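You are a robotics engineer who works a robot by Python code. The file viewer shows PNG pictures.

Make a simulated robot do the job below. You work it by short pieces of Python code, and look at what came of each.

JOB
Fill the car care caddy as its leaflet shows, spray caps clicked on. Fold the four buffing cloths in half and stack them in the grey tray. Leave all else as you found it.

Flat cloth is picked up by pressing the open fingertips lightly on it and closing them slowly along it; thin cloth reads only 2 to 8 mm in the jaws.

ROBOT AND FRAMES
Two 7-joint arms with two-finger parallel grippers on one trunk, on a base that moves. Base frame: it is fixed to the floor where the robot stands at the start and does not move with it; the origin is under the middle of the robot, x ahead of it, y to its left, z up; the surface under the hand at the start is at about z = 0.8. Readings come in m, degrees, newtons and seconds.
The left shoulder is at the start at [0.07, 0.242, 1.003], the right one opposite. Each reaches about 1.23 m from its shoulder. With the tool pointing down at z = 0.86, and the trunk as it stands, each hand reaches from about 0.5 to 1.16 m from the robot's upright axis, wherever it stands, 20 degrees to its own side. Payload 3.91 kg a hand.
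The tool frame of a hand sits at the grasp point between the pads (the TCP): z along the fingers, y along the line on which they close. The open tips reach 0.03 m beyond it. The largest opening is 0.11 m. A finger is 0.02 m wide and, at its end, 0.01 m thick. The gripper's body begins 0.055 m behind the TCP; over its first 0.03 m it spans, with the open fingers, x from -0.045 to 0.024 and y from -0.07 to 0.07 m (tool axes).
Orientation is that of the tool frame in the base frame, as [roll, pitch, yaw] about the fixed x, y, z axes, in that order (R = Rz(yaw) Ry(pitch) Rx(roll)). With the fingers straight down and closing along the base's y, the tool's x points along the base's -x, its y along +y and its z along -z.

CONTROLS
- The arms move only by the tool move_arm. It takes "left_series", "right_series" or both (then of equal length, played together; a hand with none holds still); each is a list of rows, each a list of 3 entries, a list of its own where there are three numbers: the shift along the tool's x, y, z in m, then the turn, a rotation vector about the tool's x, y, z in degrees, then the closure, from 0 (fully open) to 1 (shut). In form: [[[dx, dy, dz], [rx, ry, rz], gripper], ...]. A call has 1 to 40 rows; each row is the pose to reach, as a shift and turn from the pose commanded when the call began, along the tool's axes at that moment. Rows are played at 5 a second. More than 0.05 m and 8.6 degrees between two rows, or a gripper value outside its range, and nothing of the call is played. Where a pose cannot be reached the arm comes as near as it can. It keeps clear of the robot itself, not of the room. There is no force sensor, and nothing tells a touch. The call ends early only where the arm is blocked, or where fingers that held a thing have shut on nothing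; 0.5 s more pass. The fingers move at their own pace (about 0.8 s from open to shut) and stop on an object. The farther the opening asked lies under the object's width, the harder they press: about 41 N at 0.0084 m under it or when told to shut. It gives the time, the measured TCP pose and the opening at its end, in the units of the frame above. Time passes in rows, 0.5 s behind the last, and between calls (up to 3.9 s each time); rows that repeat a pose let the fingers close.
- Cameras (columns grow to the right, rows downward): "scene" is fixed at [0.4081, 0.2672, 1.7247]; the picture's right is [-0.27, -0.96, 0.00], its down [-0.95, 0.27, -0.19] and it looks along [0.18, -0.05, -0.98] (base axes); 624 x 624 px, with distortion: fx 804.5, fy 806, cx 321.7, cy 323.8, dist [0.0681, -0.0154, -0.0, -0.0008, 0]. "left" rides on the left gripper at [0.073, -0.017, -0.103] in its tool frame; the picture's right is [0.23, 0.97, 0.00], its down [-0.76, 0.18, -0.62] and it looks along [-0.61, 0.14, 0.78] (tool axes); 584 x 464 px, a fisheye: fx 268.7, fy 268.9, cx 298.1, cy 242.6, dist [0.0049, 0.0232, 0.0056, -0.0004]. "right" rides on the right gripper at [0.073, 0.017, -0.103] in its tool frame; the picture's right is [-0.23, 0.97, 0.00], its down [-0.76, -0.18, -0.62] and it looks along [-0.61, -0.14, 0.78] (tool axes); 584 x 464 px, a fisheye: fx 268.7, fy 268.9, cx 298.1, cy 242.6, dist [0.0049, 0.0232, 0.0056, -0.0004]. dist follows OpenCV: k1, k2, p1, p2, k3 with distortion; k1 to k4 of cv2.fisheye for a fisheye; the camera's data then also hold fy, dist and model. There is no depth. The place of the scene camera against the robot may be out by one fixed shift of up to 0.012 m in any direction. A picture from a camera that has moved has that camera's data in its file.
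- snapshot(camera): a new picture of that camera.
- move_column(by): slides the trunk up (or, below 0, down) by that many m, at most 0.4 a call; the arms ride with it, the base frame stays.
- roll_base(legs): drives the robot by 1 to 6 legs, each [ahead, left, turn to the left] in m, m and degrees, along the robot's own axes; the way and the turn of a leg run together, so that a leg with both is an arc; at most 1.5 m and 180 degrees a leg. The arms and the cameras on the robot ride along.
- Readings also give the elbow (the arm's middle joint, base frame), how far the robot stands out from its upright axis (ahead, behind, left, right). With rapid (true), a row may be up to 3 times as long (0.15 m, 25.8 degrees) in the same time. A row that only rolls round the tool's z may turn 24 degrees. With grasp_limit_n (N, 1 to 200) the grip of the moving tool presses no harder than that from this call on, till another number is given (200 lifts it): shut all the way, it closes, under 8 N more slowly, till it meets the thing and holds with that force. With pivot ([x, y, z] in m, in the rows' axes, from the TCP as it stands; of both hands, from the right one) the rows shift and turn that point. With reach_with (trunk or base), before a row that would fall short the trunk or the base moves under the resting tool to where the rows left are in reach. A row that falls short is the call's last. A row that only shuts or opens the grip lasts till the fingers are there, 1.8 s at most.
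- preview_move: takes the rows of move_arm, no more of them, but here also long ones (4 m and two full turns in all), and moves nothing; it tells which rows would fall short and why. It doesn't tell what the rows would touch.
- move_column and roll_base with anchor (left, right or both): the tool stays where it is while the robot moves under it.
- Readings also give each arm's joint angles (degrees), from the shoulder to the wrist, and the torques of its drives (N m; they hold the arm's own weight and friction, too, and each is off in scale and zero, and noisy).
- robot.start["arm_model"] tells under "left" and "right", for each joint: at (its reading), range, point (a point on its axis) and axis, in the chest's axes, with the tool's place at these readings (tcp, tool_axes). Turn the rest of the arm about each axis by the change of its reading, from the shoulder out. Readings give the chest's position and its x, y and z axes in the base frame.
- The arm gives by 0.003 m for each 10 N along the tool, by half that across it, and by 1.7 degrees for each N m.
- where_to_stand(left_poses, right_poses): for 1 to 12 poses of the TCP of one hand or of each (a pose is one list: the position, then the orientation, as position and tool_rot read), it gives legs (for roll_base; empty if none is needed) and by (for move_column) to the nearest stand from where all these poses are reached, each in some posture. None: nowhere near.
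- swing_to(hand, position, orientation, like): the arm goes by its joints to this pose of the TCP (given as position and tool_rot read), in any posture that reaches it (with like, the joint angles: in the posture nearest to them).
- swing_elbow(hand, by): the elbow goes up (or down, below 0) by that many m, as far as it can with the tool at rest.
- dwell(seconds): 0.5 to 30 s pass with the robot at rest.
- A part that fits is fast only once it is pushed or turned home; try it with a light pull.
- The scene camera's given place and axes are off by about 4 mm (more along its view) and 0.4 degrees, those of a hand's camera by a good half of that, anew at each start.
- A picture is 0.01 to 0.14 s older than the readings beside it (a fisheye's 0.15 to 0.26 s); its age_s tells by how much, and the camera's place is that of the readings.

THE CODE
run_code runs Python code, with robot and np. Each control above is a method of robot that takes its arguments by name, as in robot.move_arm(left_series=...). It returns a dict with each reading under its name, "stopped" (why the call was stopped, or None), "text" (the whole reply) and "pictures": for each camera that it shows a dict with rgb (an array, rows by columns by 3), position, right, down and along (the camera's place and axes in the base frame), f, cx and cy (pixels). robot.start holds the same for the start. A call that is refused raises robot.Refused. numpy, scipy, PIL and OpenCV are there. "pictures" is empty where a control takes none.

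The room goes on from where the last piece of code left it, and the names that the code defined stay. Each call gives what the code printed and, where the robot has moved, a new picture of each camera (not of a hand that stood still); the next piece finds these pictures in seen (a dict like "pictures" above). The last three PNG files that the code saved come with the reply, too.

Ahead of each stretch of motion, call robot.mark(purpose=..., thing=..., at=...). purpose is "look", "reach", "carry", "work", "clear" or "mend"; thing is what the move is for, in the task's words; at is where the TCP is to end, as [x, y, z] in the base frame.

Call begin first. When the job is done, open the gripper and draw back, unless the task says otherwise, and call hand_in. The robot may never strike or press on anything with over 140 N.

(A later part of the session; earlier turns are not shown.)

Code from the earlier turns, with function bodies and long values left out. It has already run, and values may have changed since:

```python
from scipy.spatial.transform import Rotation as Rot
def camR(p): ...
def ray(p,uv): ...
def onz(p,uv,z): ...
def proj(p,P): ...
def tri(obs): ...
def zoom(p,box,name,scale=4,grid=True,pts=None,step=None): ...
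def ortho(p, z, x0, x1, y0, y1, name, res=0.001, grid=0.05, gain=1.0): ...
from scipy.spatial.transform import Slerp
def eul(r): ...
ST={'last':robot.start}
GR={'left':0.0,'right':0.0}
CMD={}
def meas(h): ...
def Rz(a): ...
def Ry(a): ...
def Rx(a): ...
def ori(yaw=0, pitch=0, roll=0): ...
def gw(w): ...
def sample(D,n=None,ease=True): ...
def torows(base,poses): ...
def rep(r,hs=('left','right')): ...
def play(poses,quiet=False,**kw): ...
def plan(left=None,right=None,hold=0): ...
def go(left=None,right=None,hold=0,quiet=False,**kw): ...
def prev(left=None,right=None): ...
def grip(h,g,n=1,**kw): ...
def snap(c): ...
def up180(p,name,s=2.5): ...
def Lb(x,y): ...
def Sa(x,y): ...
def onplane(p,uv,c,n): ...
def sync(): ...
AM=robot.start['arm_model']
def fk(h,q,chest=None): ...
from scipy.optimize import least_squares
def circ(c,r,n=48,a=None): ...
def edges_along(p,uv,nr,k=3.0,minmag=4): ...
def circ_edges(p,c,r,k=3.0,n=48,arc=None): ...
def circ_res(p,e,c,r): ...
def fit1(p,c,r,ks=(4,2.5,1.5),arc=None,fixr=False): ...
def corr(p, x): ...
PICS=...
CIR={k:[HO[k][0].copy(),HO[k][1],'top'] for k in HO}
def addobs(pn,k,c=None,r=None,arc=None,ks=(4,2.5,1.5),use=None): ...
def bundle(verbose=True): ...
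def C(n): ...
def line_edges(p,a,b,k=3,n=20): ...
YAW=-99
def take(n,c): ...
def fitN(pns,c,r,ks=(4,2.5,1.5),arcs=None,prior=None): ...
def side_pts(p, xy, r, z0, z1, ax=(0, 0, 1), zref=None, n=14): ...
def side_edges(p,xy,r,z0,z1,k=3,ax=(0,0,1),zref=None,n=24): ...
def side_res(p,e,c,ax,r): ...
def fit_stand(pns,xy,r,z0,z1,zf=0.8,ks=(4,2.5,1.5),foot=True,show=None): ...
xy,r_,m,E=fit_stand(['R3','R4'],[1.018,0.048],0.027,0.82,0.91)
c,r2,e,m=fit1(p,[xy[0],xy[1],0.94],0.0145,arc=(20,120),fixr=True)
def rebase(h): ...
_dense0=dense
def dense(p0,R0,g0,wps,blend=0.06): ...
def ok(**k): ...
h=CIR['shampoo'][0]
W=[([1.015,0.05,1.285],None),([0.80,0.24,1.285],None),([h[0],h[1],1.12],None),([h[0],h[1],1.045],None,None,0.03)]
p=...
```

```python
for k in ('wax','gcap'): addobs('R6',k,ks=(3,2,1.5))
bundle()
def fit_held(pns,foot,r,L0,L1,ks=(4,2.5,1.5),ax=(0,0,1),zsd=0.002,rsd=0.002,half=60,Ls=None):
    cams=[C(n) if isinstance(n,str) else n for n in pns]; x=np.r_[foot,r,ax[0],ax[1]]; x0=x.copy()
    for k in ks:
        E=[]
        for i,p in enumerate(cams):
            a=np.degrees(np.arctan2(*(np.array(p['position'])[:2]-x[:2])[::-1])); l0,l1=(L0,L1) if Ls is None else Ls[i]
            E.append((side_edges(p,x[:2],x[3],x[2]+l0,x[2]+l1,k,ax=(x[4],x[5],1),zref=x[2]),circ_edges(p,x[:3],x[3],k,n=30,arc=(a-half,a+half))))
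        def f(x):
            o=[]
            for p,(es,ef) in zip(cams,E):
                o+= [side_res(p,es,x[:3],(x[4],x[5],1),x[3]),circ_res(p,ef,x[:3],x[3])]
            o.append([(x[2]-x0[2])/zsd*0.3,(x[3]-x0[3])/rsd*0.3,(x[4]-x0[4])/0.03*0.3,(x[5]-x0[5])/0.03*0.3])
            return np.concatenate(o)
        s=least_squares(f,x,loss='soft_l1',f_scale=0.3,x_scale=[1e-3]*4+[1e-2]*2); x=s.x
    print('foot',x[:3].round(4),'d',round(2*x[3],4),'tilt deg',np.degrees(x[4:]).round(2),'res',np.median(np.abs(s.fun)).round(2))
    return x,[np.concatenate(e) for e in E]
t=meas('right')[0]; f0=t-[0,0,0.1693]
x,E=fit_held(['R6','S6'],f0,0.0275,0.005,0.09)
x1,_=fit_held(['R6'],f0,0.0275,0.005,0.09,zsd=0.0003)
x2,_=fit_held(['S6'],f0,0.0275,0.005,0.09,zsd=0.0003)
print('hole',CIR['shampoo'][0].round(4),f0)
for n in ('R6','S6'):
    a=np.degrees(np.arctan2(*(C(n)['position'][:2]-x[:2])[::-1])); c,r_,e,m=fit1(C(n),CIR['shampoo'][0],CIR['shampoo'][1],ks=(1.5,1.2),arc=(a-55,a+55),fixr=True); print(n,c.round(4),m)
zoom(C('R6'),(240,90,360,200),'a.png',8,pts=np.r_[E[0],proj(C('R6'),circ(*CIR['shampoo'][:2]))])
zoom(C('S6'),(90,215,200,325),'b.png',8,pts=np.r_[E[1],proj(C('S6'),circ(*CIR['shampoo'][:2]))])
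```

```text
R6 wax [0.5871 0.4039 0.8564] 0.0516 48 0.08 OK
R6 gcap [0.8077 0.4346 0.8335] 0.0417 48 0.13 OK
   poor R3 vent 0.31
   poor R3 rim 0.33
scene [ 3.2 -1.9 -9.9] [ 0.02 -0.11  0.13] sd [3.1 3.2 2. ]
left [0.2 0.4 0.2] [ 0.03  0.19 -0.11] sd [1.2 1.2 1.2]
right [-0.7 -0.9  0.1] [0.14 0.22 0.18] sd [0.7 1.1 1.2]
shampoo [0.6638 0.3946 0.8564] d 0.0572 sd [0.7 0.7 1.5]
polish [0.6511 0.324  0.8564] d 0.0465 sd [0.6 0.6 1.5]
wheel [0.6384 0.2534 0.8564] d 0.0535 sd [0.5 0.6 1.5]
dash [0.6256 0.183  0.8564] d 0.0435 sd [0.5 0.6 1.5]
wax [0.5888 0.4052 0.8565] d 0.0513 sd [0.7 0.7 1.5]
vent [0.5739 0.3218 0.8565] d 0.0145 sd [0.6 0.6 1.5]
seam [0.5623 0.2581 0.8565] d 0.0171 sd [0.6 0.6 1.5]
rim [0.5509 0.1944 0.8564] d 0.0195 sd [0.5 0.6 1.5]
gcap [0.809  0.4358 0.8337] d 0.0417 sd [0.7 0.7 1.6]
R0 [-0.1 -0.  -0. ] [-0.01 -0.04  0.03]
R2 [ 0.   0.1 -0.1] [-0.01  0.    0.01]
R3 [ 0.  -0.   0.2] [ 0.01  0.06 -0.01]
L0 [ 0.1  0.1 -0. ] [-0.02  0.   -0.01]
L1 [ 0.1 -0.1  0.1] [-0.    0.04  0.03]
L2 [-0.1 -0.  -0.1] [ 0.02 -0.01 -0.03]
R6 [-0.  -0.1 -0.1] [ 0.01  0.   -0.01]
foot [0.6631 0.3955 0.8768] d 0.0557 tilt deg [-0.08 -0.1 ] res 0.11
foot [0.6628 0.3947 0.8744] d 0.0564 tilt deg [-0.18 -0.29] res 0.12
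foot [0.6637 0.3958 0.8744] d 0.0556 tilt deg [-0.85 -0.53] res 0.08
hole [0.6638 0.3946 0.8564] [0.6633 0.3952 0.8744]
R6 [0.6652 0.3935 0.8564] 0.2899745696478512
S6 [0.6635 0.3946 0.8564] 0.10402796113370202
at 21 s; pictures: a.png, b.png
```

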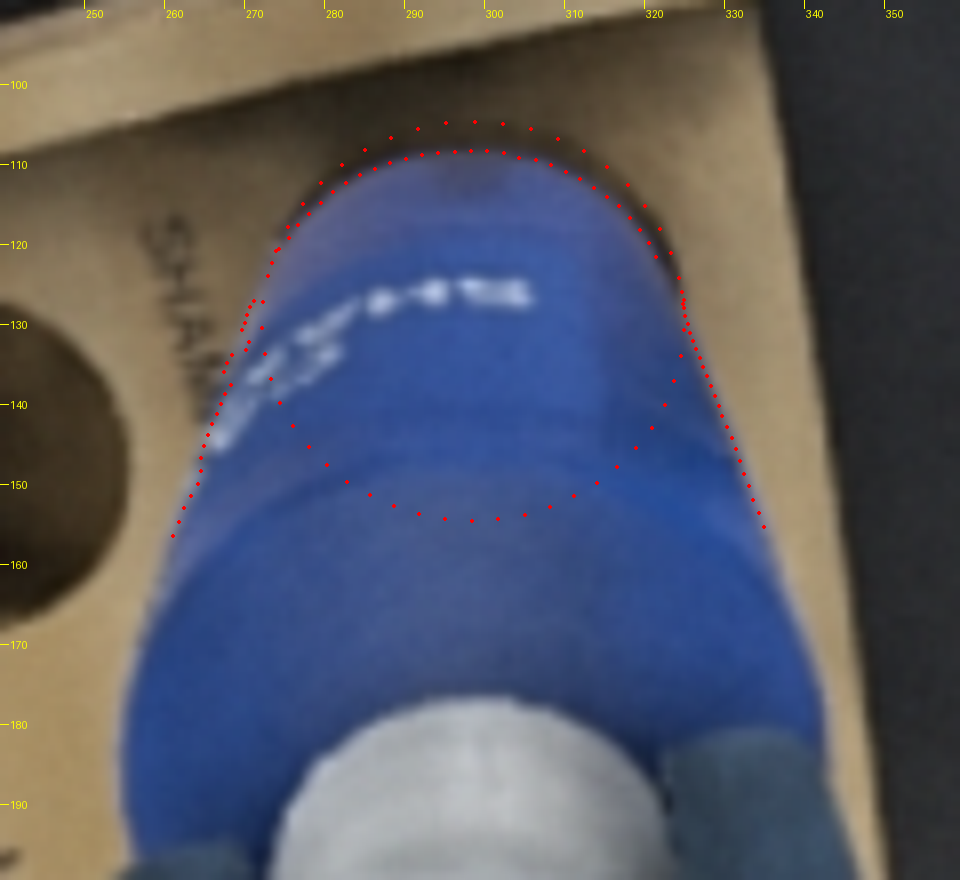

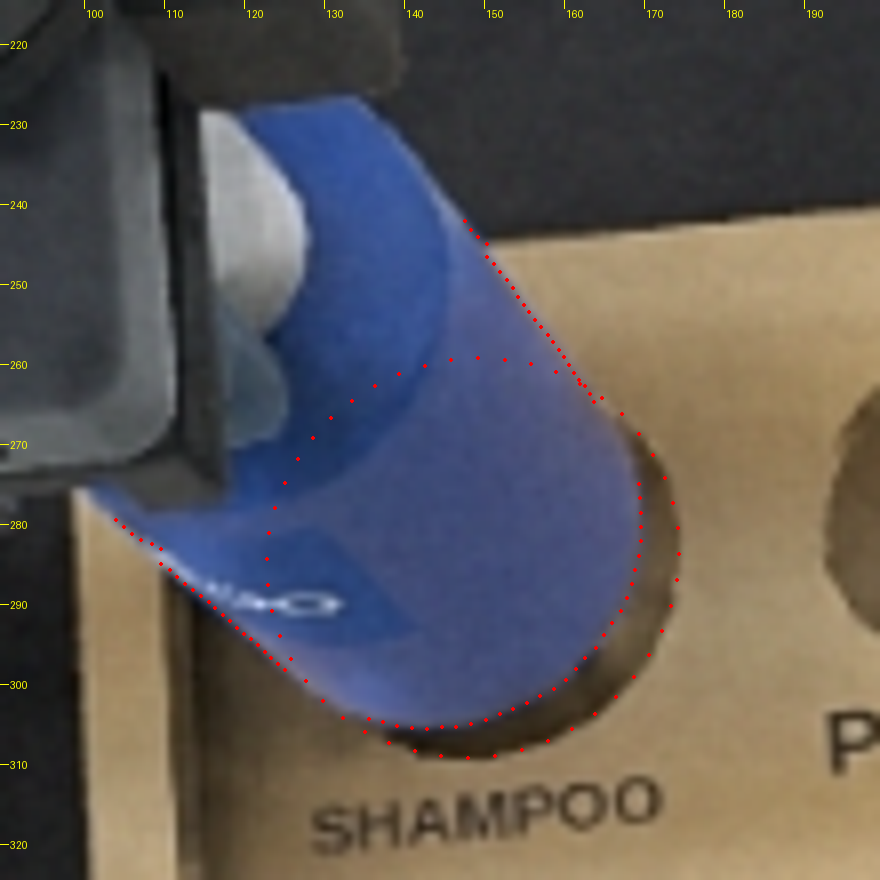

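```python
def rel(h,d,speed=0.012,g=None,hold=0,**kw):
    return go(**{h:[(CMD[h][0]+np.array(d),None,g,speed)]},hold=hold,**kw)
c0=CMD['right'][0].copy()
go(right=[(c0+[0.0007,-0.0009,-0.010],None,None,0.01),(c0+[0.0007,-0.0009,-0.026],None,None,0.006)])
print('cmd',CMD['right'][0],ST['last']['right_joint torques'])
p=take('R7','right'); zoom(p,(240,90,360,200),'a.png',8)
s=take('S7','scene'); zoom(s,(90,215,200,325),'b.png',8)
```

```text
right [0.6643, 0.395, 1.0171] [179.9, 0.3, 81.0] w 0.0283 q [96.7, -10.5, -96.1, 77.2, -82.3, 84.2, 6.0] el [0.592, -0.107, 1.26]
cmd [0.66483484 0.39407428 1.019     ] [49.43, 4.38, 17.75, 3.65, 0.51, -0.1, 0.09]
at 23 s; pictures: scene, right, a.png, b.png
```

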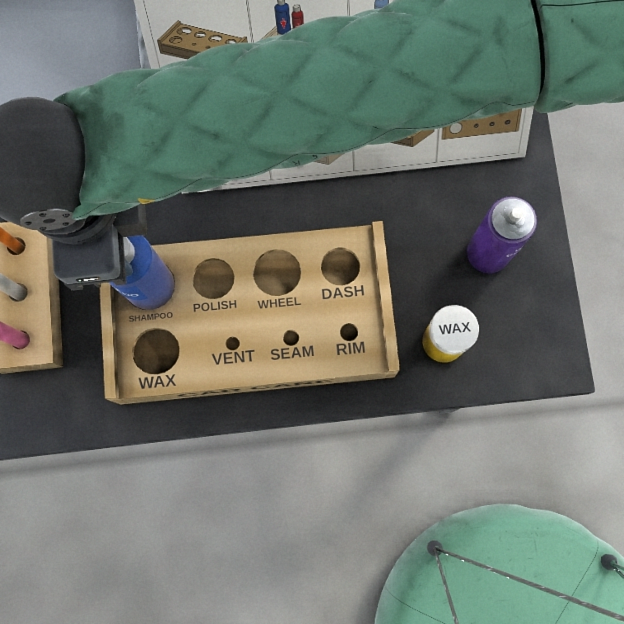

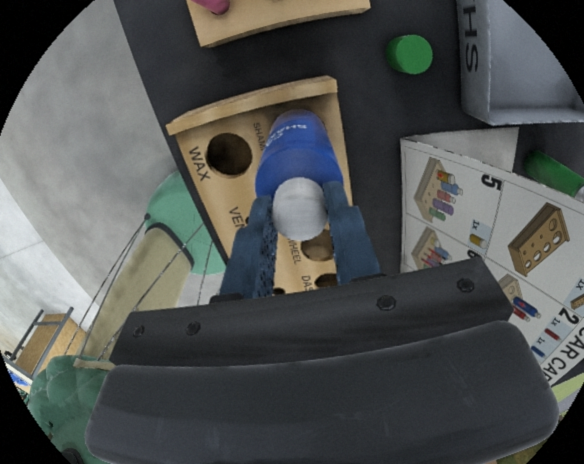

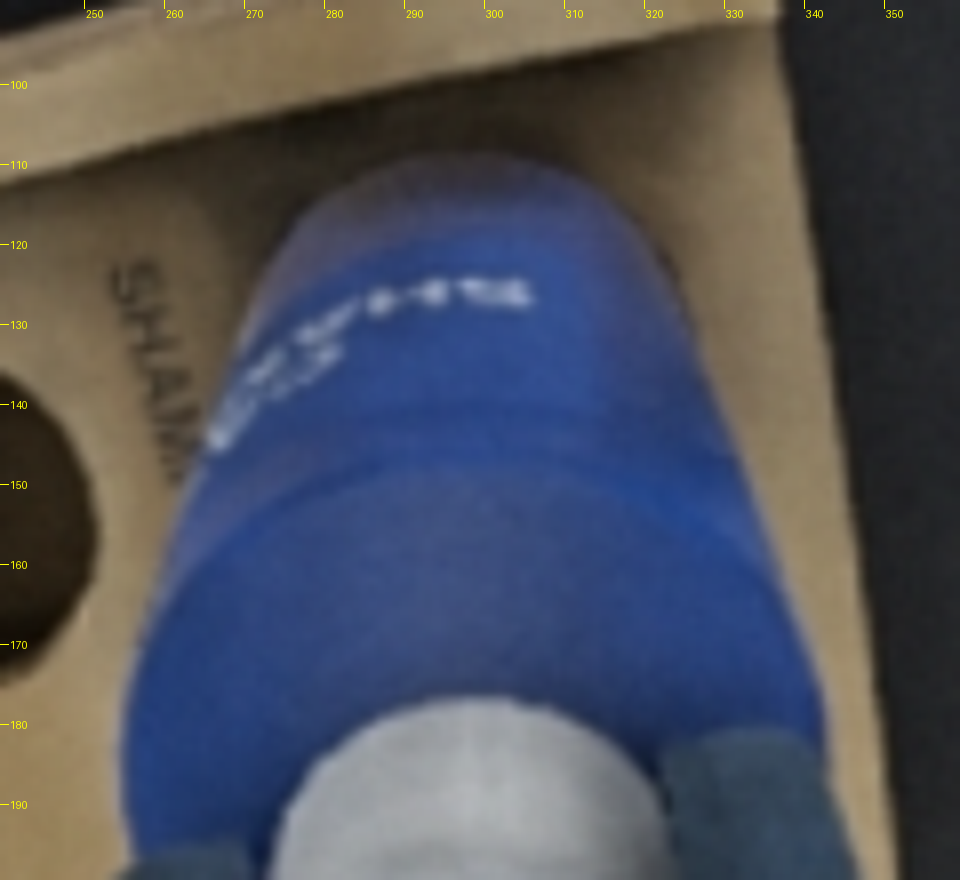

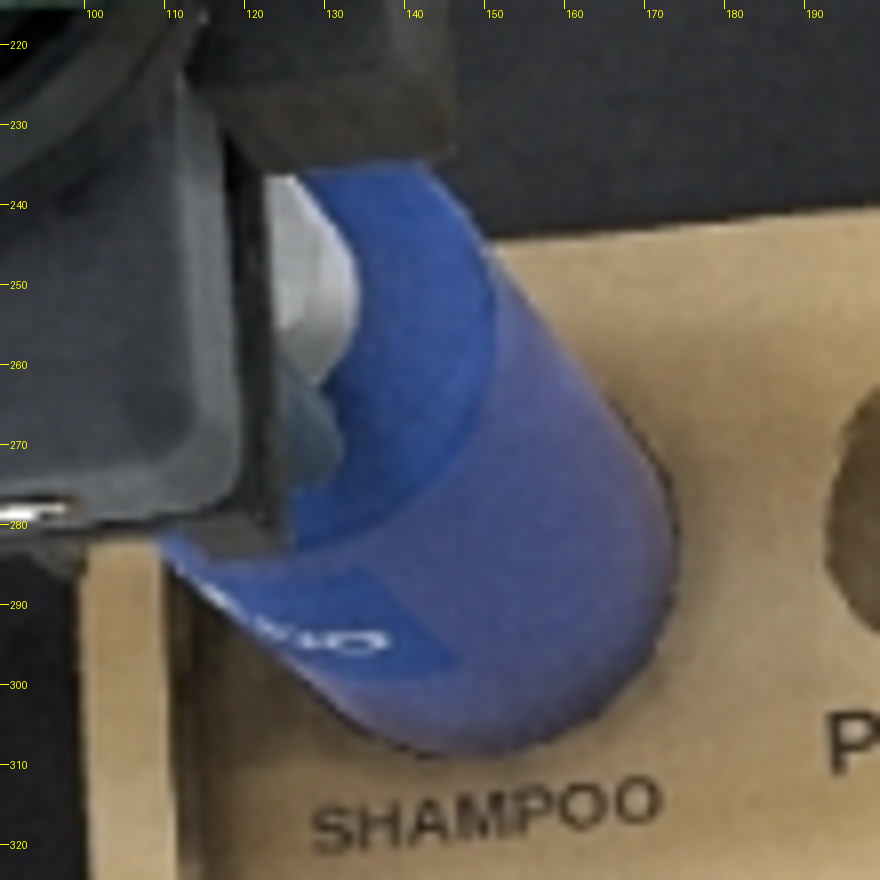

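```python
rel('right',[0,0,-0.0395],speed=0.012)
print('cmd',CMD['right'][0],ST['last']['right_joint torques'])
p=take('R8','right'); zoom(p,(240,90,360,260),'a.png',6)
```

```text
right [0.6644, 0.3946, 0.9836] [179.9, 0.2, 81.0] w 0.0283 q [94.8, -10.8, -97.8, 76.9, -83.8, 82.5, 6.0] el [0.593, -0.105, 1.241]
cmd [0.66483484 0.39407428 0.9795    ] [40.74, -0.44, 10.92, 5.79, 0.65, -0.4, 0.0]
at 24 s; pictures: scene, right, a.png
```

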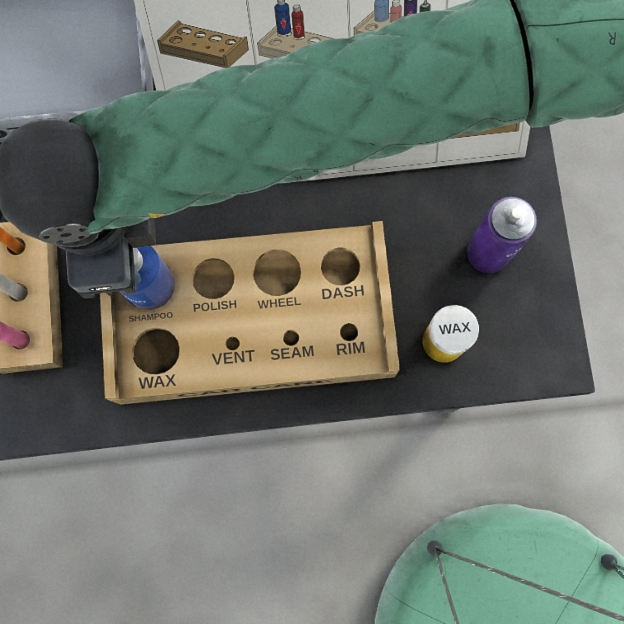

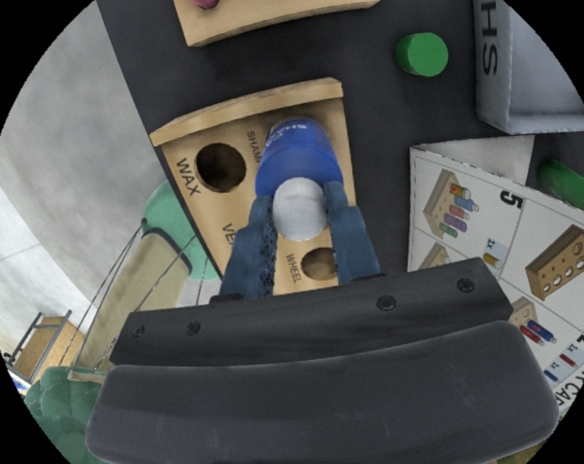

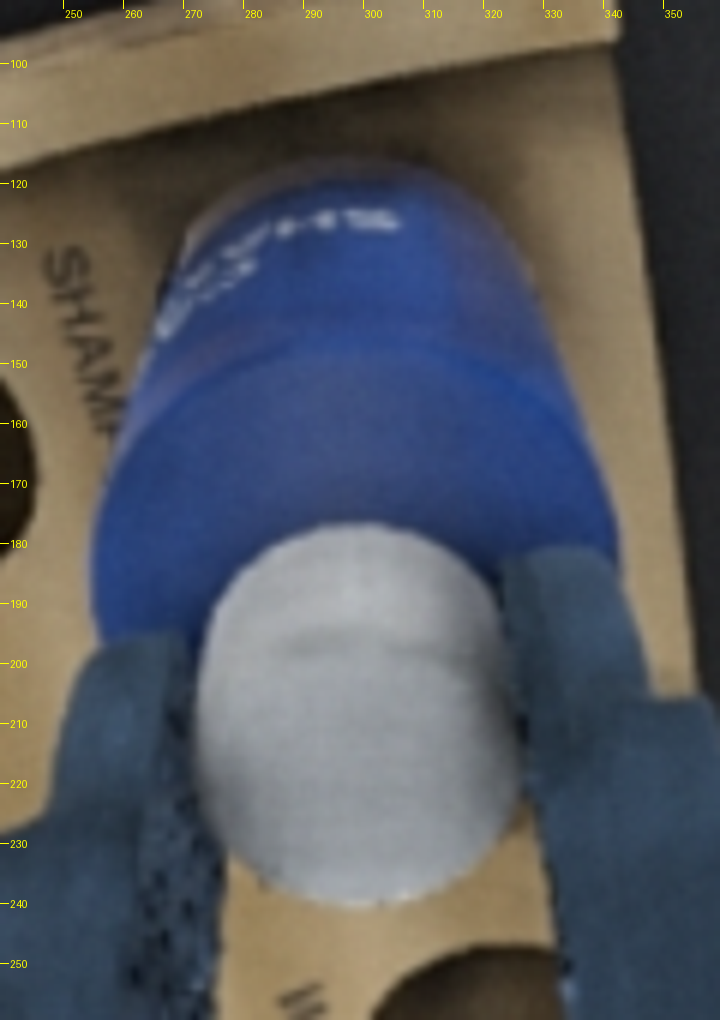

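```python
p=C('R3')
pts=[]
zoom(p,(25,35,185,230),'a.png',7)
ortho(C('R3'),0.814,0.5,0.76,0.08,0.5,'b.png',res=0.0004,grid=0.02)
```

```text
at 24 s; pictures: a.png, b.png
```

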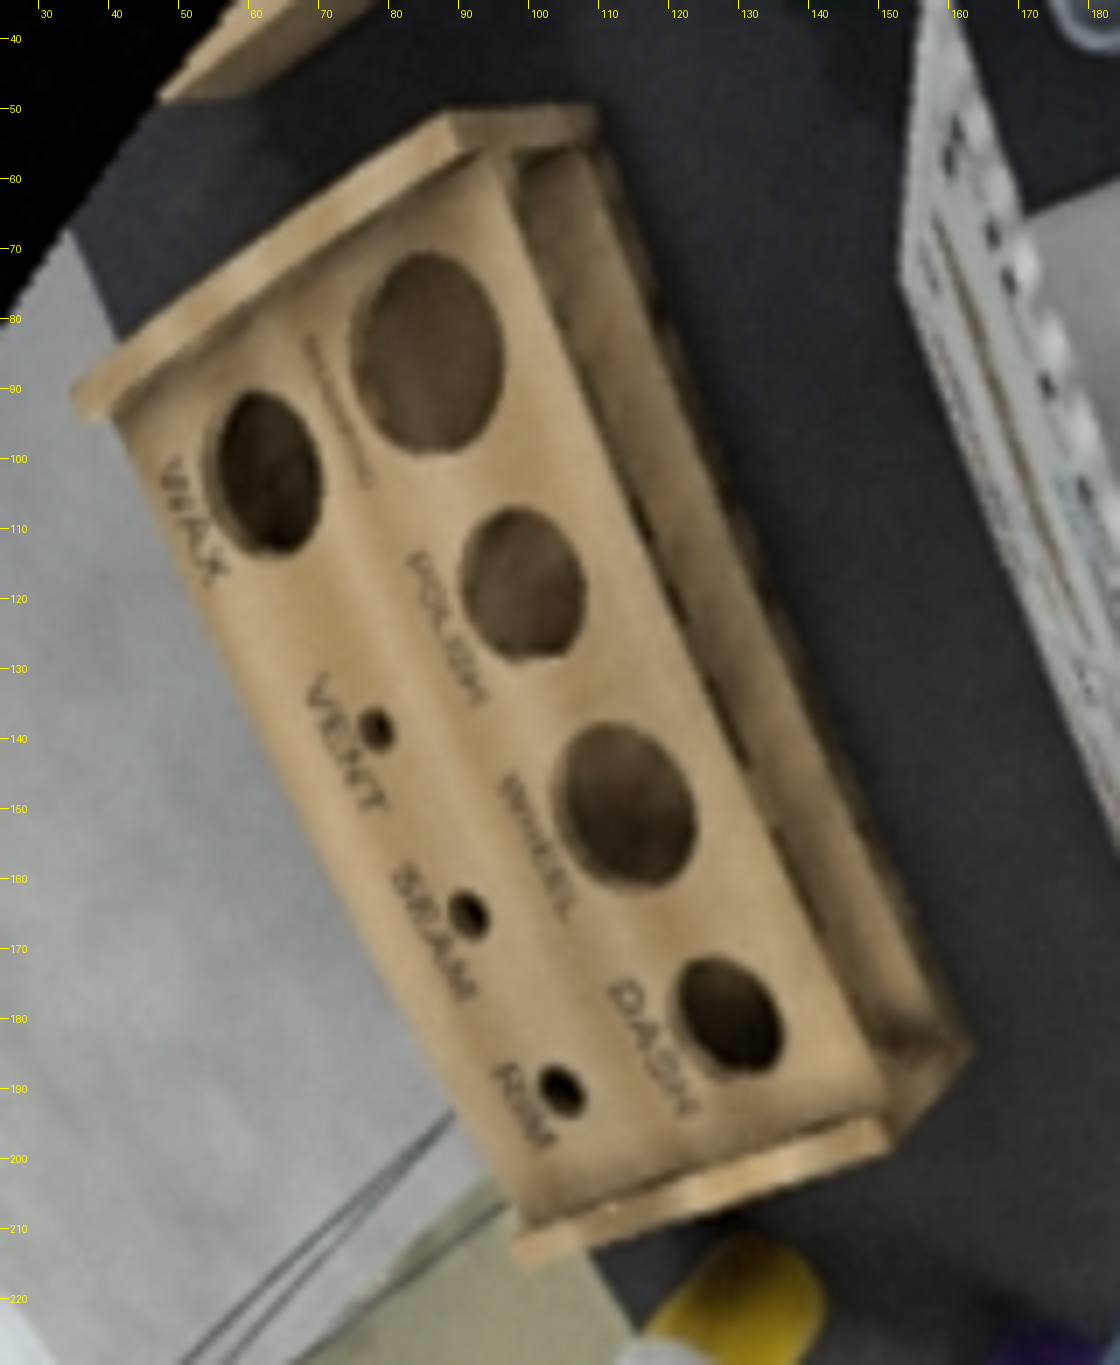

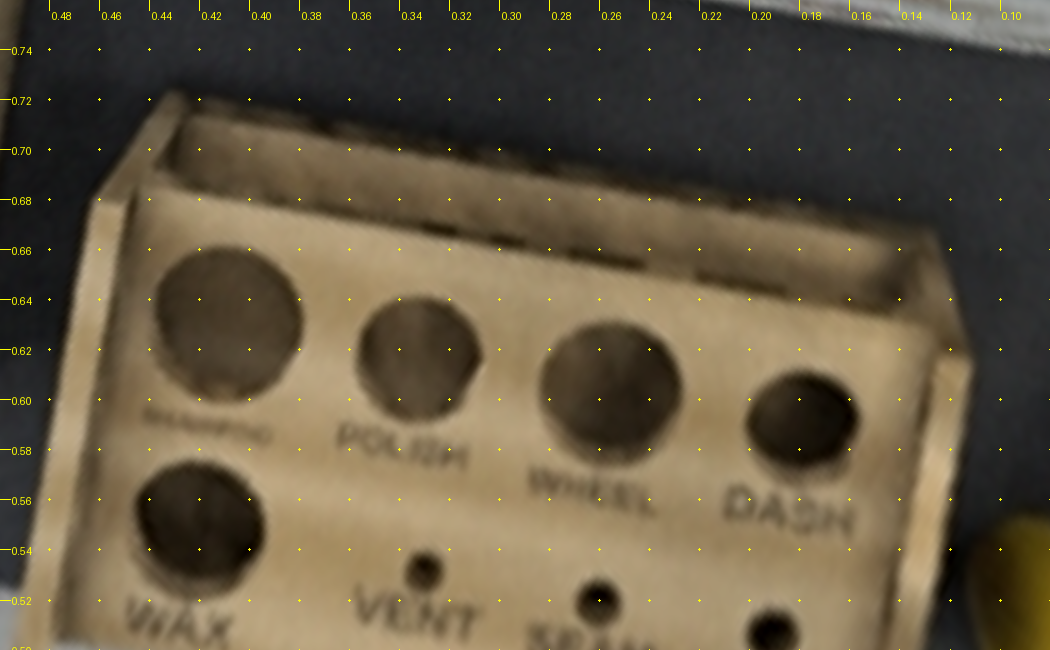

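```python
robot.mark(purpose="clear",thing="blue shampoo bottle",at=[0.664,0.394,1.04])
c=CMD['right'][0].copy()
play({'right':[(c+[0,0,0.004],CMD['right'][1],gw(0.05))]},quiet=True)
go(right=[(c+[0,0,0.065],None,gw(0.06),0.03)])
X,e=tri([(C('S3'),(514.5,210.5)),(C('R2'),(260.7,187.2))]); print('nozzle',X,e)
xy,r_,m,E=fit_stand(['S3','R2','R0'],[0.61,0.0],0.026,0.82,0.91); print('purple',xy,2*r_,m)
print(tri([(C('R3'),(159.5,35)),(C('L1'),Lb(447,240)),(C('L2'),(169.5,128.5))]))
zoom(C('S3'),(450,180,560,290),'a.png',8,pts=E[0]); zoom(C('R0'),(190,170,300,320),'b.png',7,pts=E[2])
```

```text
right [0.6646, 0.3941, 1.0426] [-179.9, 0.1, 81.0] w 0.0587 q [98.0, -10.3, -94.7, 77.2, -81.3, 85.5, 5.8] el [0.591, -0.11, 1.272]
nozzle [ 6.13925532e-01 -3.10590809e-04  9.33874223e-01] [array([ 0.3, -0.2]), array([ 0.2, -0.1])]
purple [0.60849208 0.00180326] 0.05249929376654445 0.16865445795957903
(array([0.9188991 , 0.31791224, 1.05036627]), [array([-4.7, -0.1]), array([ 2.2, -6.4]), array([-2.5,  5.4])])
at 26 s; pictures: scene, right, a.png, b.png
```

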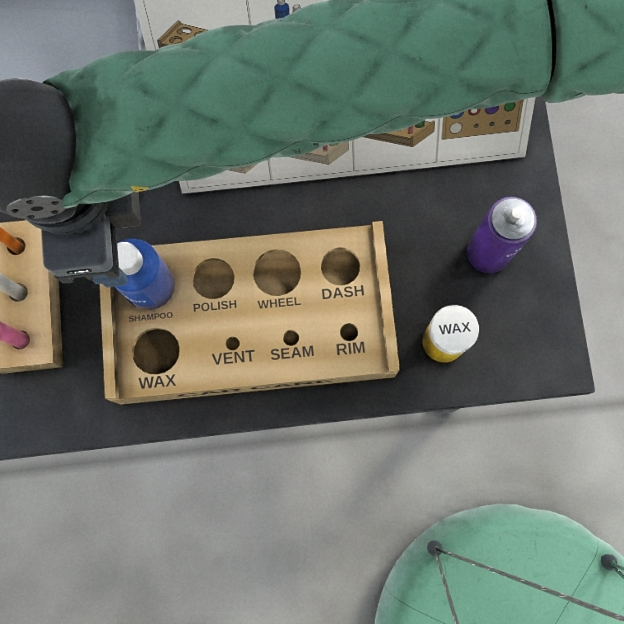

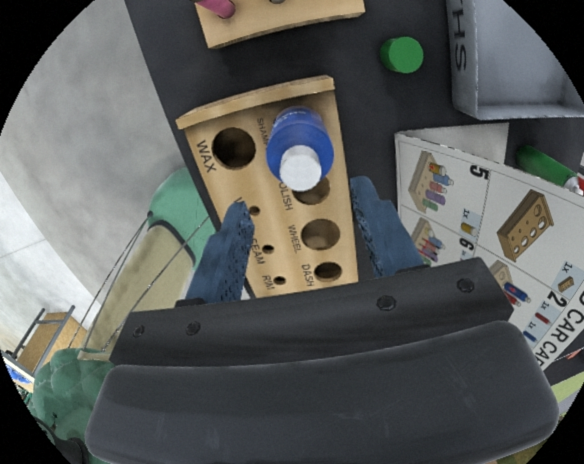

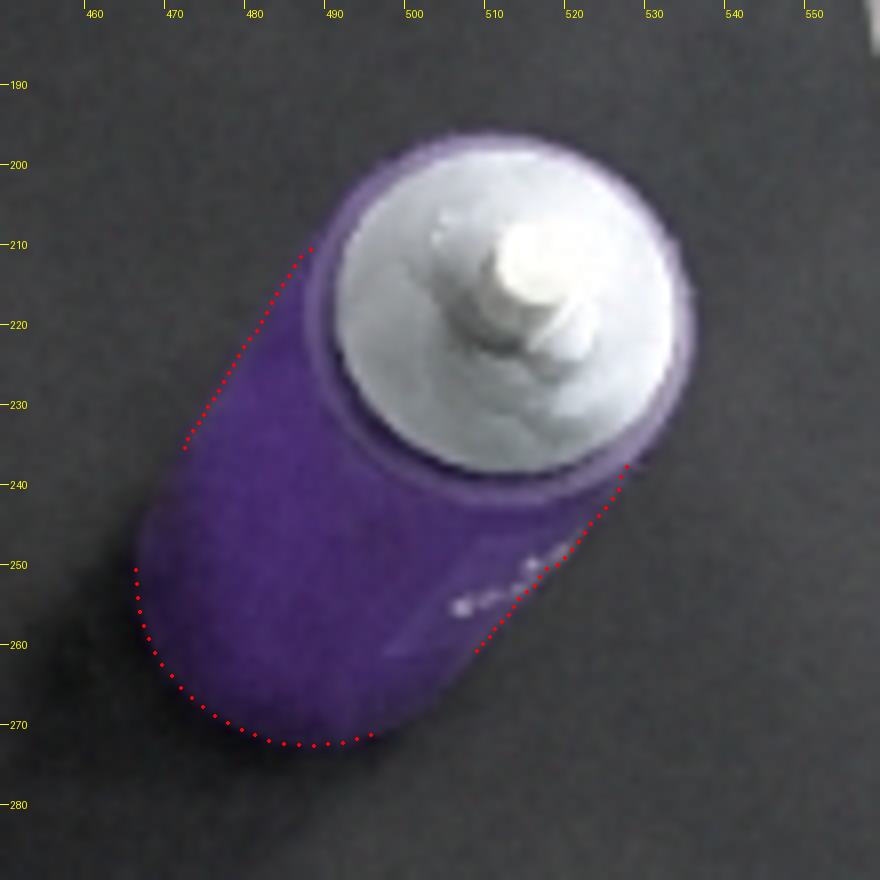

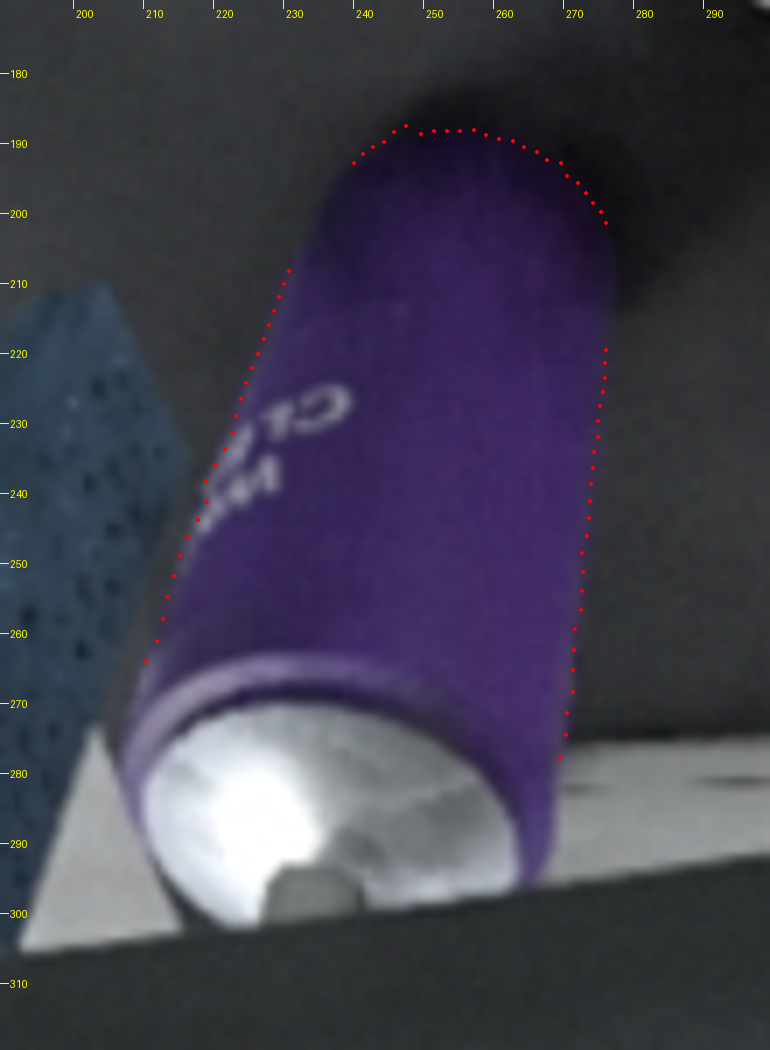

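```python
PICS['R9']=('right',seen['right'])
for k in ('wax','vent','seam','rim','wheel','dash','gcap'): addobs('R9',k,ks=(3,2,1.5))
rebase('left')
def plan(left=None,right=None,hold=0,stretch=False,lag=None):
    W={h:w for h,w in (('left',left),('right',right)) if w}
    D={h:dense(*CMD[h],GR[h],w) for h,w in W.items()}
    poses={h:sample(D[h]) for h in D}
    if lag:
        for h,k in lag.items(): poses[h]=[(CMD[h][0],CMD[h][1],GR[h])]*k+poses[h]
    n=max(len(v) for v in poses.values())
    if stretch: poses={h:sample(D[h],n) for h in D}
    for h in poses: poses[h]+= [poses[h][-1]]*(n-len(poses[h])+hold)
    return poses
def go(left=None,right=None,hold=0,quiet=False,stretch=False,lag=None,**kw):
    return play(plan(left,right,hold,stretch,lag),quiet=quiet,**kw)
WR=[([0.6085,0.002,1.03],ori(YAW),gw(0.08))]
WL=[([0.80,0.52,1.33],ori(25,10),None),([1.06,0.21,1.16],ori(81),gw(0.07)),([1.076,0.188,1.03],ori(81),gw(0.06),0.035)]
r=prev(left=WL,right=WR)
for i,(a,b) in enumerate(zip(*plan(WL,WR).values())): print(i,a[0].round(2),b[0].round(2))
```

```text
R9 wax [0.5874 0.4032 0.8565] 0.0515 48 0.13 OK
R9 vent [0.5722 0.3195 0.8565] 0.0142 48 0.07 OK
R9 seam [0.5604 0.2552 0.8565] 0.0167 48 0.06 OK
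R9 rim [0.5488 0.1911 0.8564] 0.0189 48 0.07 OK
R9 wheel [0.6373 0.2511 0.8564] 0.0534 48 0.08 OK
R9 dash [0.6245 0.1799 0.8564] 0.0431 48 0.08 OK
R9 gcap [0.8079 0.4339 0.8337] 0.0416 48 0.11 OK
left hand would fall short: row 17, 18, 19, 20, 21, 22, 23, 24 (row 17: joint 1, 2 at its end (1 is at the shoulder); short by 0.035 m and 4.0 degrees; another posture of the arm reaches the last pose; with reach_with the robot looks for a place from which the rows are in reach)
0 [0.52 0.67 1.44] [0.66 0.37 1.04]
1 [0.55 0.65 1.43] [0.66 0.34 1.04]
2 [0.59 0.63 1.42] [0.65 0.3  1.04]
3 [0.62 0.61 1.4 ] [0.65 0.26 1.04]
4 [0.66 0.6  1.39] [0.64 0.22 1.04]
5 [0.69 0.58 1.37] [0.63 0.18 1.04]
6 [0.72 0.56 1.36] [0.63 0.14 1.04]
7 [0.76 0.54 1.35] [0.62 0.1  1.03]
8 [0.79 0.52 1.33] [0.62 0.06 1.03]
9 [0.82 0.49 1.32] [0.61 0.02 1.03]
10 [0.85 0.47 1.3 ] [0.61 0.   1.03]
11 [0.87 0.44 1.28] [0.61 0.   1.03]
12 [0.89 0.41 1.27] [0.61 0.   1.03]
13 [0.92 0.38 1.25] [0.61 0.   1.03]
14 [0.94 0.35 1.24] [0.61 0.   1.03]
15 [0.97 0.32 1.22] [0.61 0.   1.03]
16 [0.99 0.29 1.2 ] [0.61 0.   1.03]
17 [1.02 0.26 1.19] [0.61 0.   1.03]
18 [1.04 0.23 1.17] [0.61 0.   1.03]
19 [1.06 0.21 1.14] [0.61 0.   1.03]
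20 [1.07 0.2  1.11] [0.61 0.   1.03]
21 [1.07 0.2  1.08] [0.61 0.   1.03]
22 [1.07 0.19 1.05] [0.61 0.   1.03]
23 [1.08 0.19 1.03] [0.61 0.   1.03]
at 26 s; pictures: scene
```

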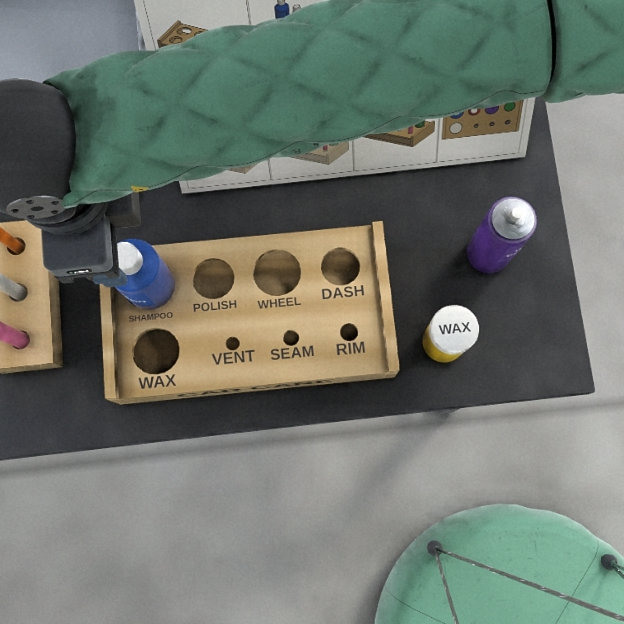

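```python
FKOFF={}
for h in ('left','right'):
    FKOFF[h]=meas(h)[0]-fk(h,ST['last'][h+'_joint angles'])[0]
print(FKOFF)
def ik(h,pos,R,q0,elz=None,chest=None,w=1e-4):
    lo,hi=np.array(AM[h]['range']).T; Rm=R.as_matrix(); q0=np.clip(np.array(q0,float),lo+1,hi-1)
    def f(q):
        p,Rq,pts=fk(h,q,chest)
        o=[(p+FKOFF[h]-pos),Rot.from_matrix(Rm.T@Rq).as_rotvec()*0.3,(q-q0)*w*0.1]
        if elz is not None: o.append([(pts[3][2]-elz)*0.1])
        return np.concatenate(o)
    s=least_squares(f,q0,bounds=(lo,hi)); return s.x,np.linalg.norm(s.fun[:6])
qc=np.array(ST['last']['left_joint angles']); print(qc)
for q0 in ([95,20,-90,40,80,-90,100],[95,20,90,40,80,-90,100],[95,20,-90,40,-80,90,-80]):
    for pos in ([1.04,0.22,1.2],[1.076,0.188,0.94]):
        q,e=ik('left',np.array(pos),ori(81),q0,elz=1.3); print(q.round(0),round(e,4),fk('left',q)[2][3].round(2))
```

```text
{'left': array([ 0.00830216,  0.00458429, -0.00708946]), 'right': array([ 0.00615025,  0.002922  , -0.00712954])}
[ -44.6   89.9   97.6  106.7   98.4 -109.    14. ]
[ 101.   21.  -89.   48.   94. -101.  109.] 0.0 [0.58 0.41 1.3 ]
[ 103.    7. -147.   41.  143.  -69.   97.] 0.0002 [0.6  0.3  1.29]
[ 101.   21.  -88.   48.   94. -101.  109.] 0.0 [0.58 0.41 1.3 ]
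[ 103.    7. -147.   41.  143.  -69.   97.] 0.0002 [0.6  0.3  1.29]
[101.  21. -89.  48. -86. 101. -71.] 0.0 [0.58 0.41 1.3 ]
[ 103.    7. -147.   41.  -37.   69.  -83.] 0.0002 [0.6  0.3  1.29]
at 26 s; pictures: none, as the robot has not moved
```

```python
qt,e=ik('left',np.array([1.04,0.22,1.22]),ori(81),[101,21,-89,48,94,-101,109],elz=1.36); print(qt.round(0),e)
for s in np.linspace(0,1,7):
    p,R,pts=fk('left',qc+(qt-qc)*s); print(p.round(2),'wrist',pts[5].round(2),'elbow',pts[3].round(2))
robot.mark(purpose="reach",thing="purple wheel cleaner can",at=[0.6085,0.002,1.03])
go(right=WR)
p=take('R10','right'); zoom(p,(220,60,380,260),'a.png',5)
```

```text
[ 109.   20. -107.   47.  110.  -95.  106.] 8.602206839957789e-07
[0.49 0.67 1.46] wrist [0.39 0.68 1.62] elbow [0.09 0.79 1.23]
[0.5  0.8  1.31] wrist [0.42 0.85 1.47] elbow [0.06 0.78 1.12]
[0.6  0.8  1.11] wrist [0.53 0.91 1.25] elbow [0.13 0.75 1.01]
[0.76 0.64 0.99] wrist [0.74 0.79 1.11] elbow [0.27 0.69 0.95]
[0.9  0.42 0.98] wrist [0.92 0.56 1.11] elbow [0.44 0.6  1.01]
[0.98 0.25 1.06] wrist [1.02 0.33 1.22] elbow [0.55 0.5  1.16]
[1.03 0.22 1.23] wrist [1.03 0.22 1.42] elbow [0.57 0.4  1.36]
right [0.6083, 0.0021, 1.0288] [179.6, 0.0, 81.1] w 0.0785 q [99.7, 31.9, -98.0, 120.6, -85.1, 83.2, 6.8] el [0.543, -0.4971, 1.277]
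at 30 s; pictures: scene, right, a.png
```

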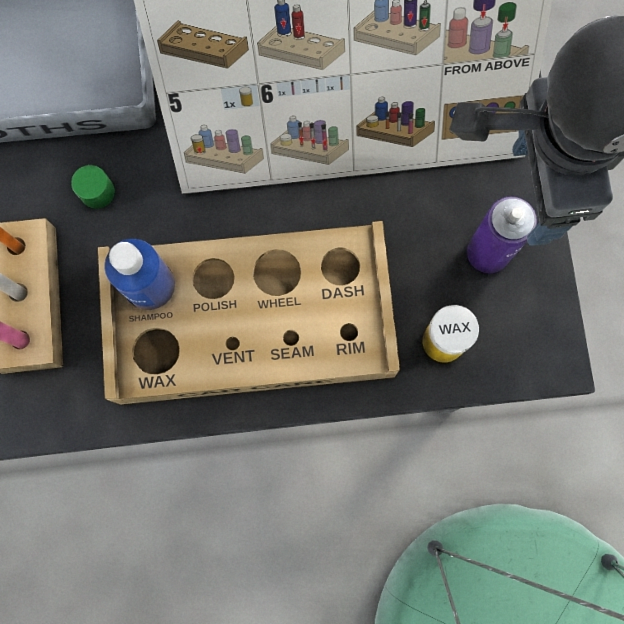

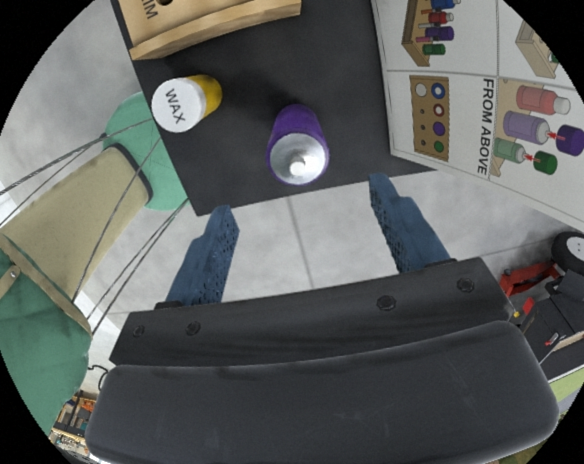

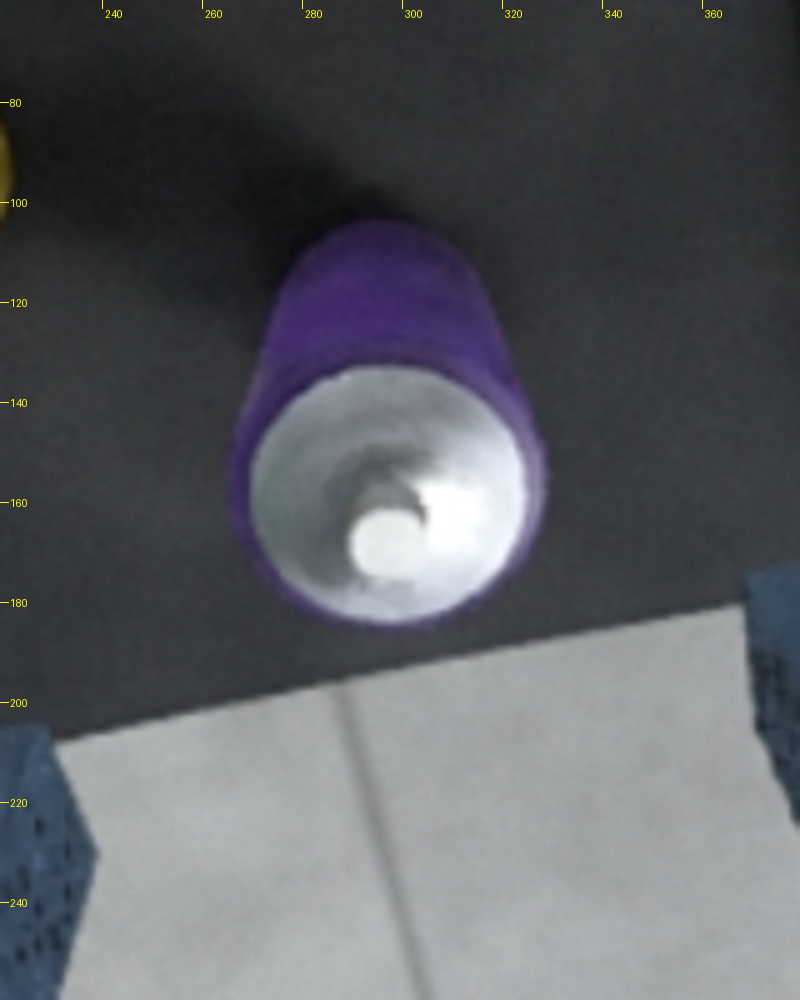

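```python
for pos,R in (([0.72,0.60,1.36],ori(15,15)),([0.80,0.52,1.33],ori(30,5)),([0.62,0.66,1.40],ori(5,25))):
    for elz in (1.3,1.4,1.5):
        qt,e=ik('left',np.array(pos),R,[101,50,-80,80,94,-101,40],elz=elz)
        zs=[fk('left',qc+(qt-qc)*s)[0][2] for s in np.linspace(0,1,11)]
        print(pos,elz,qt.round(0),round(e,4),'min z',round(min(zs),2))
```

```text
[0.72, 0.6, 1.36] 1.3 [ 117.   71.  -85.   94.   91. -108.   37.] 0.0 min z 1.31
[0.72, 0.6, 1.36] 1.4 [ 151.   67. -130.   94.  103.  -94.   35.] 0.0 min z 1.29
[0.72, 0.6, 1.36] 1.5 [ 162.   61. -147.   94.  110.  -87.   33.] 0.0005 min z 1.28
[0.8, 0.52, 1.33] 1.3 [ 107.   59.  -79.   85.   92. -114.   56.] 0.0 min z 1.24
[0.8, 0.52, 1.33] 1.4 [ 131.   57. -114.   85.  106. -100.   54.] 0.0 min z 1.23
[0.8, 0.52, 1.33] 1.5 [ 148.   49. -143.   85.  120.  -87.   49.] 0.0 min z 1.2
[0.62, 0.66, 1.4] 1.3 [ 156.   81. -120.  101.   96. -100.   23.] 0.0 min z 1.39
[0.62, 0.66, 1.4] 1.4 [ 170.   79. -137.  101.   98.  -97.   23.] 0.0012 min z 1.38
[0.62, 0.66, 1.4] 1.5 [ 170.   79. -137.  101.   98.  -97.   23.] 0.0028 min z 1.38
at 30 s; pictures: none, as the robot has not moved
```

```python
robot.mark(purpose="reach",thing="red polish bottle",at=[1.076,0.188,0.937])
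Rt=ori(15,15)
r=robot.swing_to(hand='left',position=[0.72,0.60,1.36],orientation=Rt.as_euler('xyz',degrees=True).tolist(),like=[135,69,-108,94,97,-101,36]); rep(r); rebase('left')
WL=[([1.04,0.225,1.17],ori(81),gw(0.07)),([1.076,0.188,1.02],ori(81),gw(0.06),0.035)]
r=prev(left=WL)
```

```text
left [0.7201, 0.5994, 1.3604] [179.9, 15.0, -165.1] w 0.11 q [-41.1, 110.2, 66.5, 94.0, 98.0, -99.4, 36.4] el [0.225, 0.738, 1.358]
right [0.608, 0.0016, 1.0285] [179.6, -0.1, 81.1] w 0.0785 q [99.9, 31.8, -98.3, 120.9, -85.1, 82.9, 7.0] el [0.543, -0.497, 1.28]
left hand would fall short: row 11, 12, 13, 14, 15, 16, 17, 18, 19 (row 11: joint 1, 2 at its end (1 is at the shoulder); short by 0.006 m and 1.0 degrees; another posture of the arm reaches the last pose; with reach_with the robot looks for a place from which the rows are in reach)
at 42 s; pictures: scene, left
```

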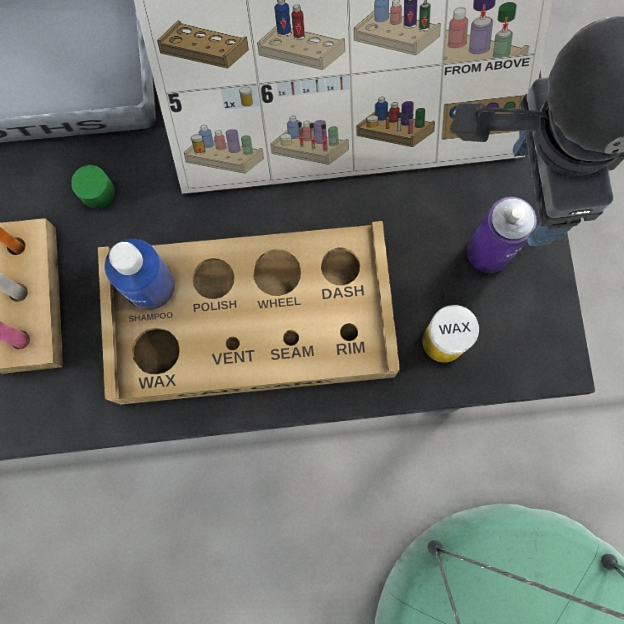

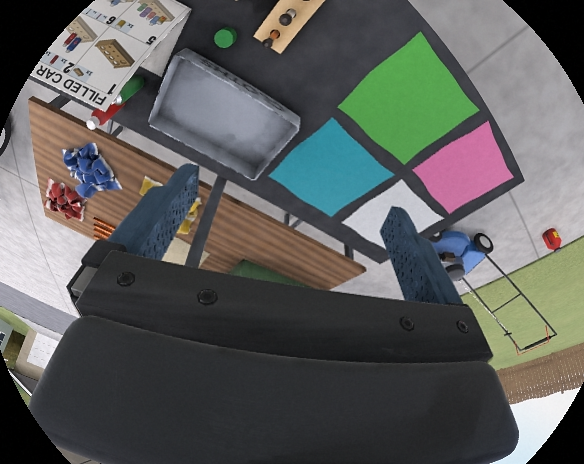

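```python
PICS['L3']=('left',seen['left'])
print(r['text']); print(ST['last']['text'])
qc=np.array(ST['last']['left_joint angles'])
def jpath(qt,show=False):
    A=[fk('left',qc+(qt-qc)*s) for s in np.linspace(0,1,21)]
    P=np.array([a[0] for a in A]); d=P[-1]-P[0]; t=np.clip((P-P[0])@d/(d@d),0,1); dev=np.linalg.norm(P-P[0]-t[:,None]*d,axis=1).max()
    if show:
        for a in A[::2]: print(a[0].round(2),'wrist',a[2][5].round(2),'elbow',a[2][3].round(2))
    return round(P[:,2].min(),3),round(P[:,2].max(),3),round(dev,3)
for pos,R in (([1.04,0.225,1.2],ori(81)),([0.95,0.33,1.22],ori(60)),([0.85,0.48,1.2],ori(45)),([0.8,0.55,1.15],ori(30)),([0.75,0.62,1.25],ori(30))):
    for elz in (1.2,1.3,1.4):
        qt,e=ik('left',np.array(pos),R,[101,50,-80,80,94,-101,40],elz=elz)
        print(pos,elz,qt.round(0),round(e,4),jpath(qt))
```

```text
left hand would fall short: row 11, 12, 13, 14, 15, 16, 17, 18, 19 (row 11: joint 1, 2 at its end (1 is at the shoulder); short by 0.006 m and 1.0 degrees; another posture of the arm reaches the last pose; with reach_with the robot looks for a place from which the rows are in reach)
time_s: 42.0
left_position: [0.7201, 0.5994, 1.3604]
left_tool_rot: [179.9, 15.0, -165.1]
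left_width: 0.11
left_joint angles: [-41.1, 110.2, 66.5, 94.0, 98.0, -99.4, 36.4]
left_joint torques: [23.28, 20.17, 23.82, -3.87, 0.09, 0.06, -0.15]
left_elbow: [0.225, 0.738, 1.358]
right_position: [0.608, 0.0016, 1.0285]
right_tool_rot: [179.6, -0.1, 81.1]
right_width: 0.0785
right_joint angles: [99.9, 31.8, -98.3, 120.9, -85.1, 82.9, 7.0]
right_joint torques: [41.93, -1.52, 14.94, 3.38, 0.47, 0.06, 0.11]
right_elbow: [0.543, -0.497, 1.28]
trunk travel left (down, up): [-0.648, 0.292]
robot x, y, heading: [0.0006, 0.001, 0.1]
stands out: [0.75, 0.27, 0.83, 0.57]
chest position: [0.0103, 0.0037, 1.2022]
chest axes: [[1.0, -0.0002, -0.0085], [0.0001, 1.0, -0.0031], [0.0085, 0.0031, 1.0]]
[1.04, 0.225, 1.2] 1.2 [  88.   18.  -52.   49.   62. -115.  105.] 0.0 (np.float64(0.924), np.float64(1.368), np.float64(0.476))
[1.04, 0.225, 1.2] 1.3 [ 101.   22.  -88.   49.   94. -101.  108.] 0.0 (np.float64(0.919), np.float64(1.368), np.float64(0.454))
[1.04, 0.225, 1.2] 1.4 [ 114.   18. -124.   49.  124.  -87.  104.] 0.0 (np.float64(0.877), np.float64(1.368), np.float64(0.464))
[0.95, 0.33, 1.22] 1.2 [  89.   36.  -62.   69.   79. -115.   91.] 0.0002 (np.float64(1.035), np.float64(1.368), np.float64(0.367))
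[0.95, 0.33, 1.22] 1.3 [ 102.   38.  -87.   69.   95. -103.   92.] 0.0 (np.float64(1.032), np.float64(1.368), np.float64(0.352))
[0.95, 0.33, 1.22] 1.4 [ 118.   36. -115.   69.  113.  -90.   88.] 0.0 (np.float64(1.005), np.float64(1.368), np.float64(0.355))
[0.85, 0.48, 1.2] 1.2 [  87.   54.  -63.   84.   85. -114.   73.] 0.0 (np.float64(1.111), np.float64(1.368), np.float64(0.302))
[0.85, 0.48, 1.2] 1.3 [ 108.   56.  -95.   84.   99. -101.   73.] 0.0 (np.float64(1.098), np.float64(1.368), np.float64(0.291))
[0.85, 0.48, 1.2] 1.4 [ 127.   52. -125.   84.  112.  -88.   69.] 0.0 (np.float64(1.063), np.float64(1.368), np.float64(0.291))
[0.8, 0.55, 1.15] 1.2 [  87.   64.  -70.   89.   88. -107.   55.] 0.0 (np.float64(1.114), np.float64(1.368), np.float64(0.269))
[0.8, 0.55, 1.15] 1.3 [ 114.   64. -107.   89.  100.  -95.   54.] 0.0 (np.float64(1.092), np.float64(1.368), np.float64(0.259))
[0.8, 0.55, 1.15] 1.4 [ 135.   58. -138.   89.  112.  -82.   50.] 0.0 (np.float64(1.052), np.float64(1.368), np.float64(0.248))
[0.75, 0.62, 1.25] 1.2 [  95.   68.  -69.   88.   91. -115.   50.] 0.0006 (np.float64(1.193), np.float64(1.371), np.float64(0.243))
[0.75, 0.62, 1.25] 1.3 [ 117.   69.  -99.   88.   99. -106.   49.] 0.0 (np.float64(1.173), np.float64(1.369), np.float64(0.234))
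[0.75, 0.62, 1.25] 1.4 [ 144.   63. -137.   88.  111.  -94.   45.] 0.0 (np.float64(1.126), np.float64(1.368), np.float64(0.217))
at 42 s; pictures: none, as the robot has not moved
```

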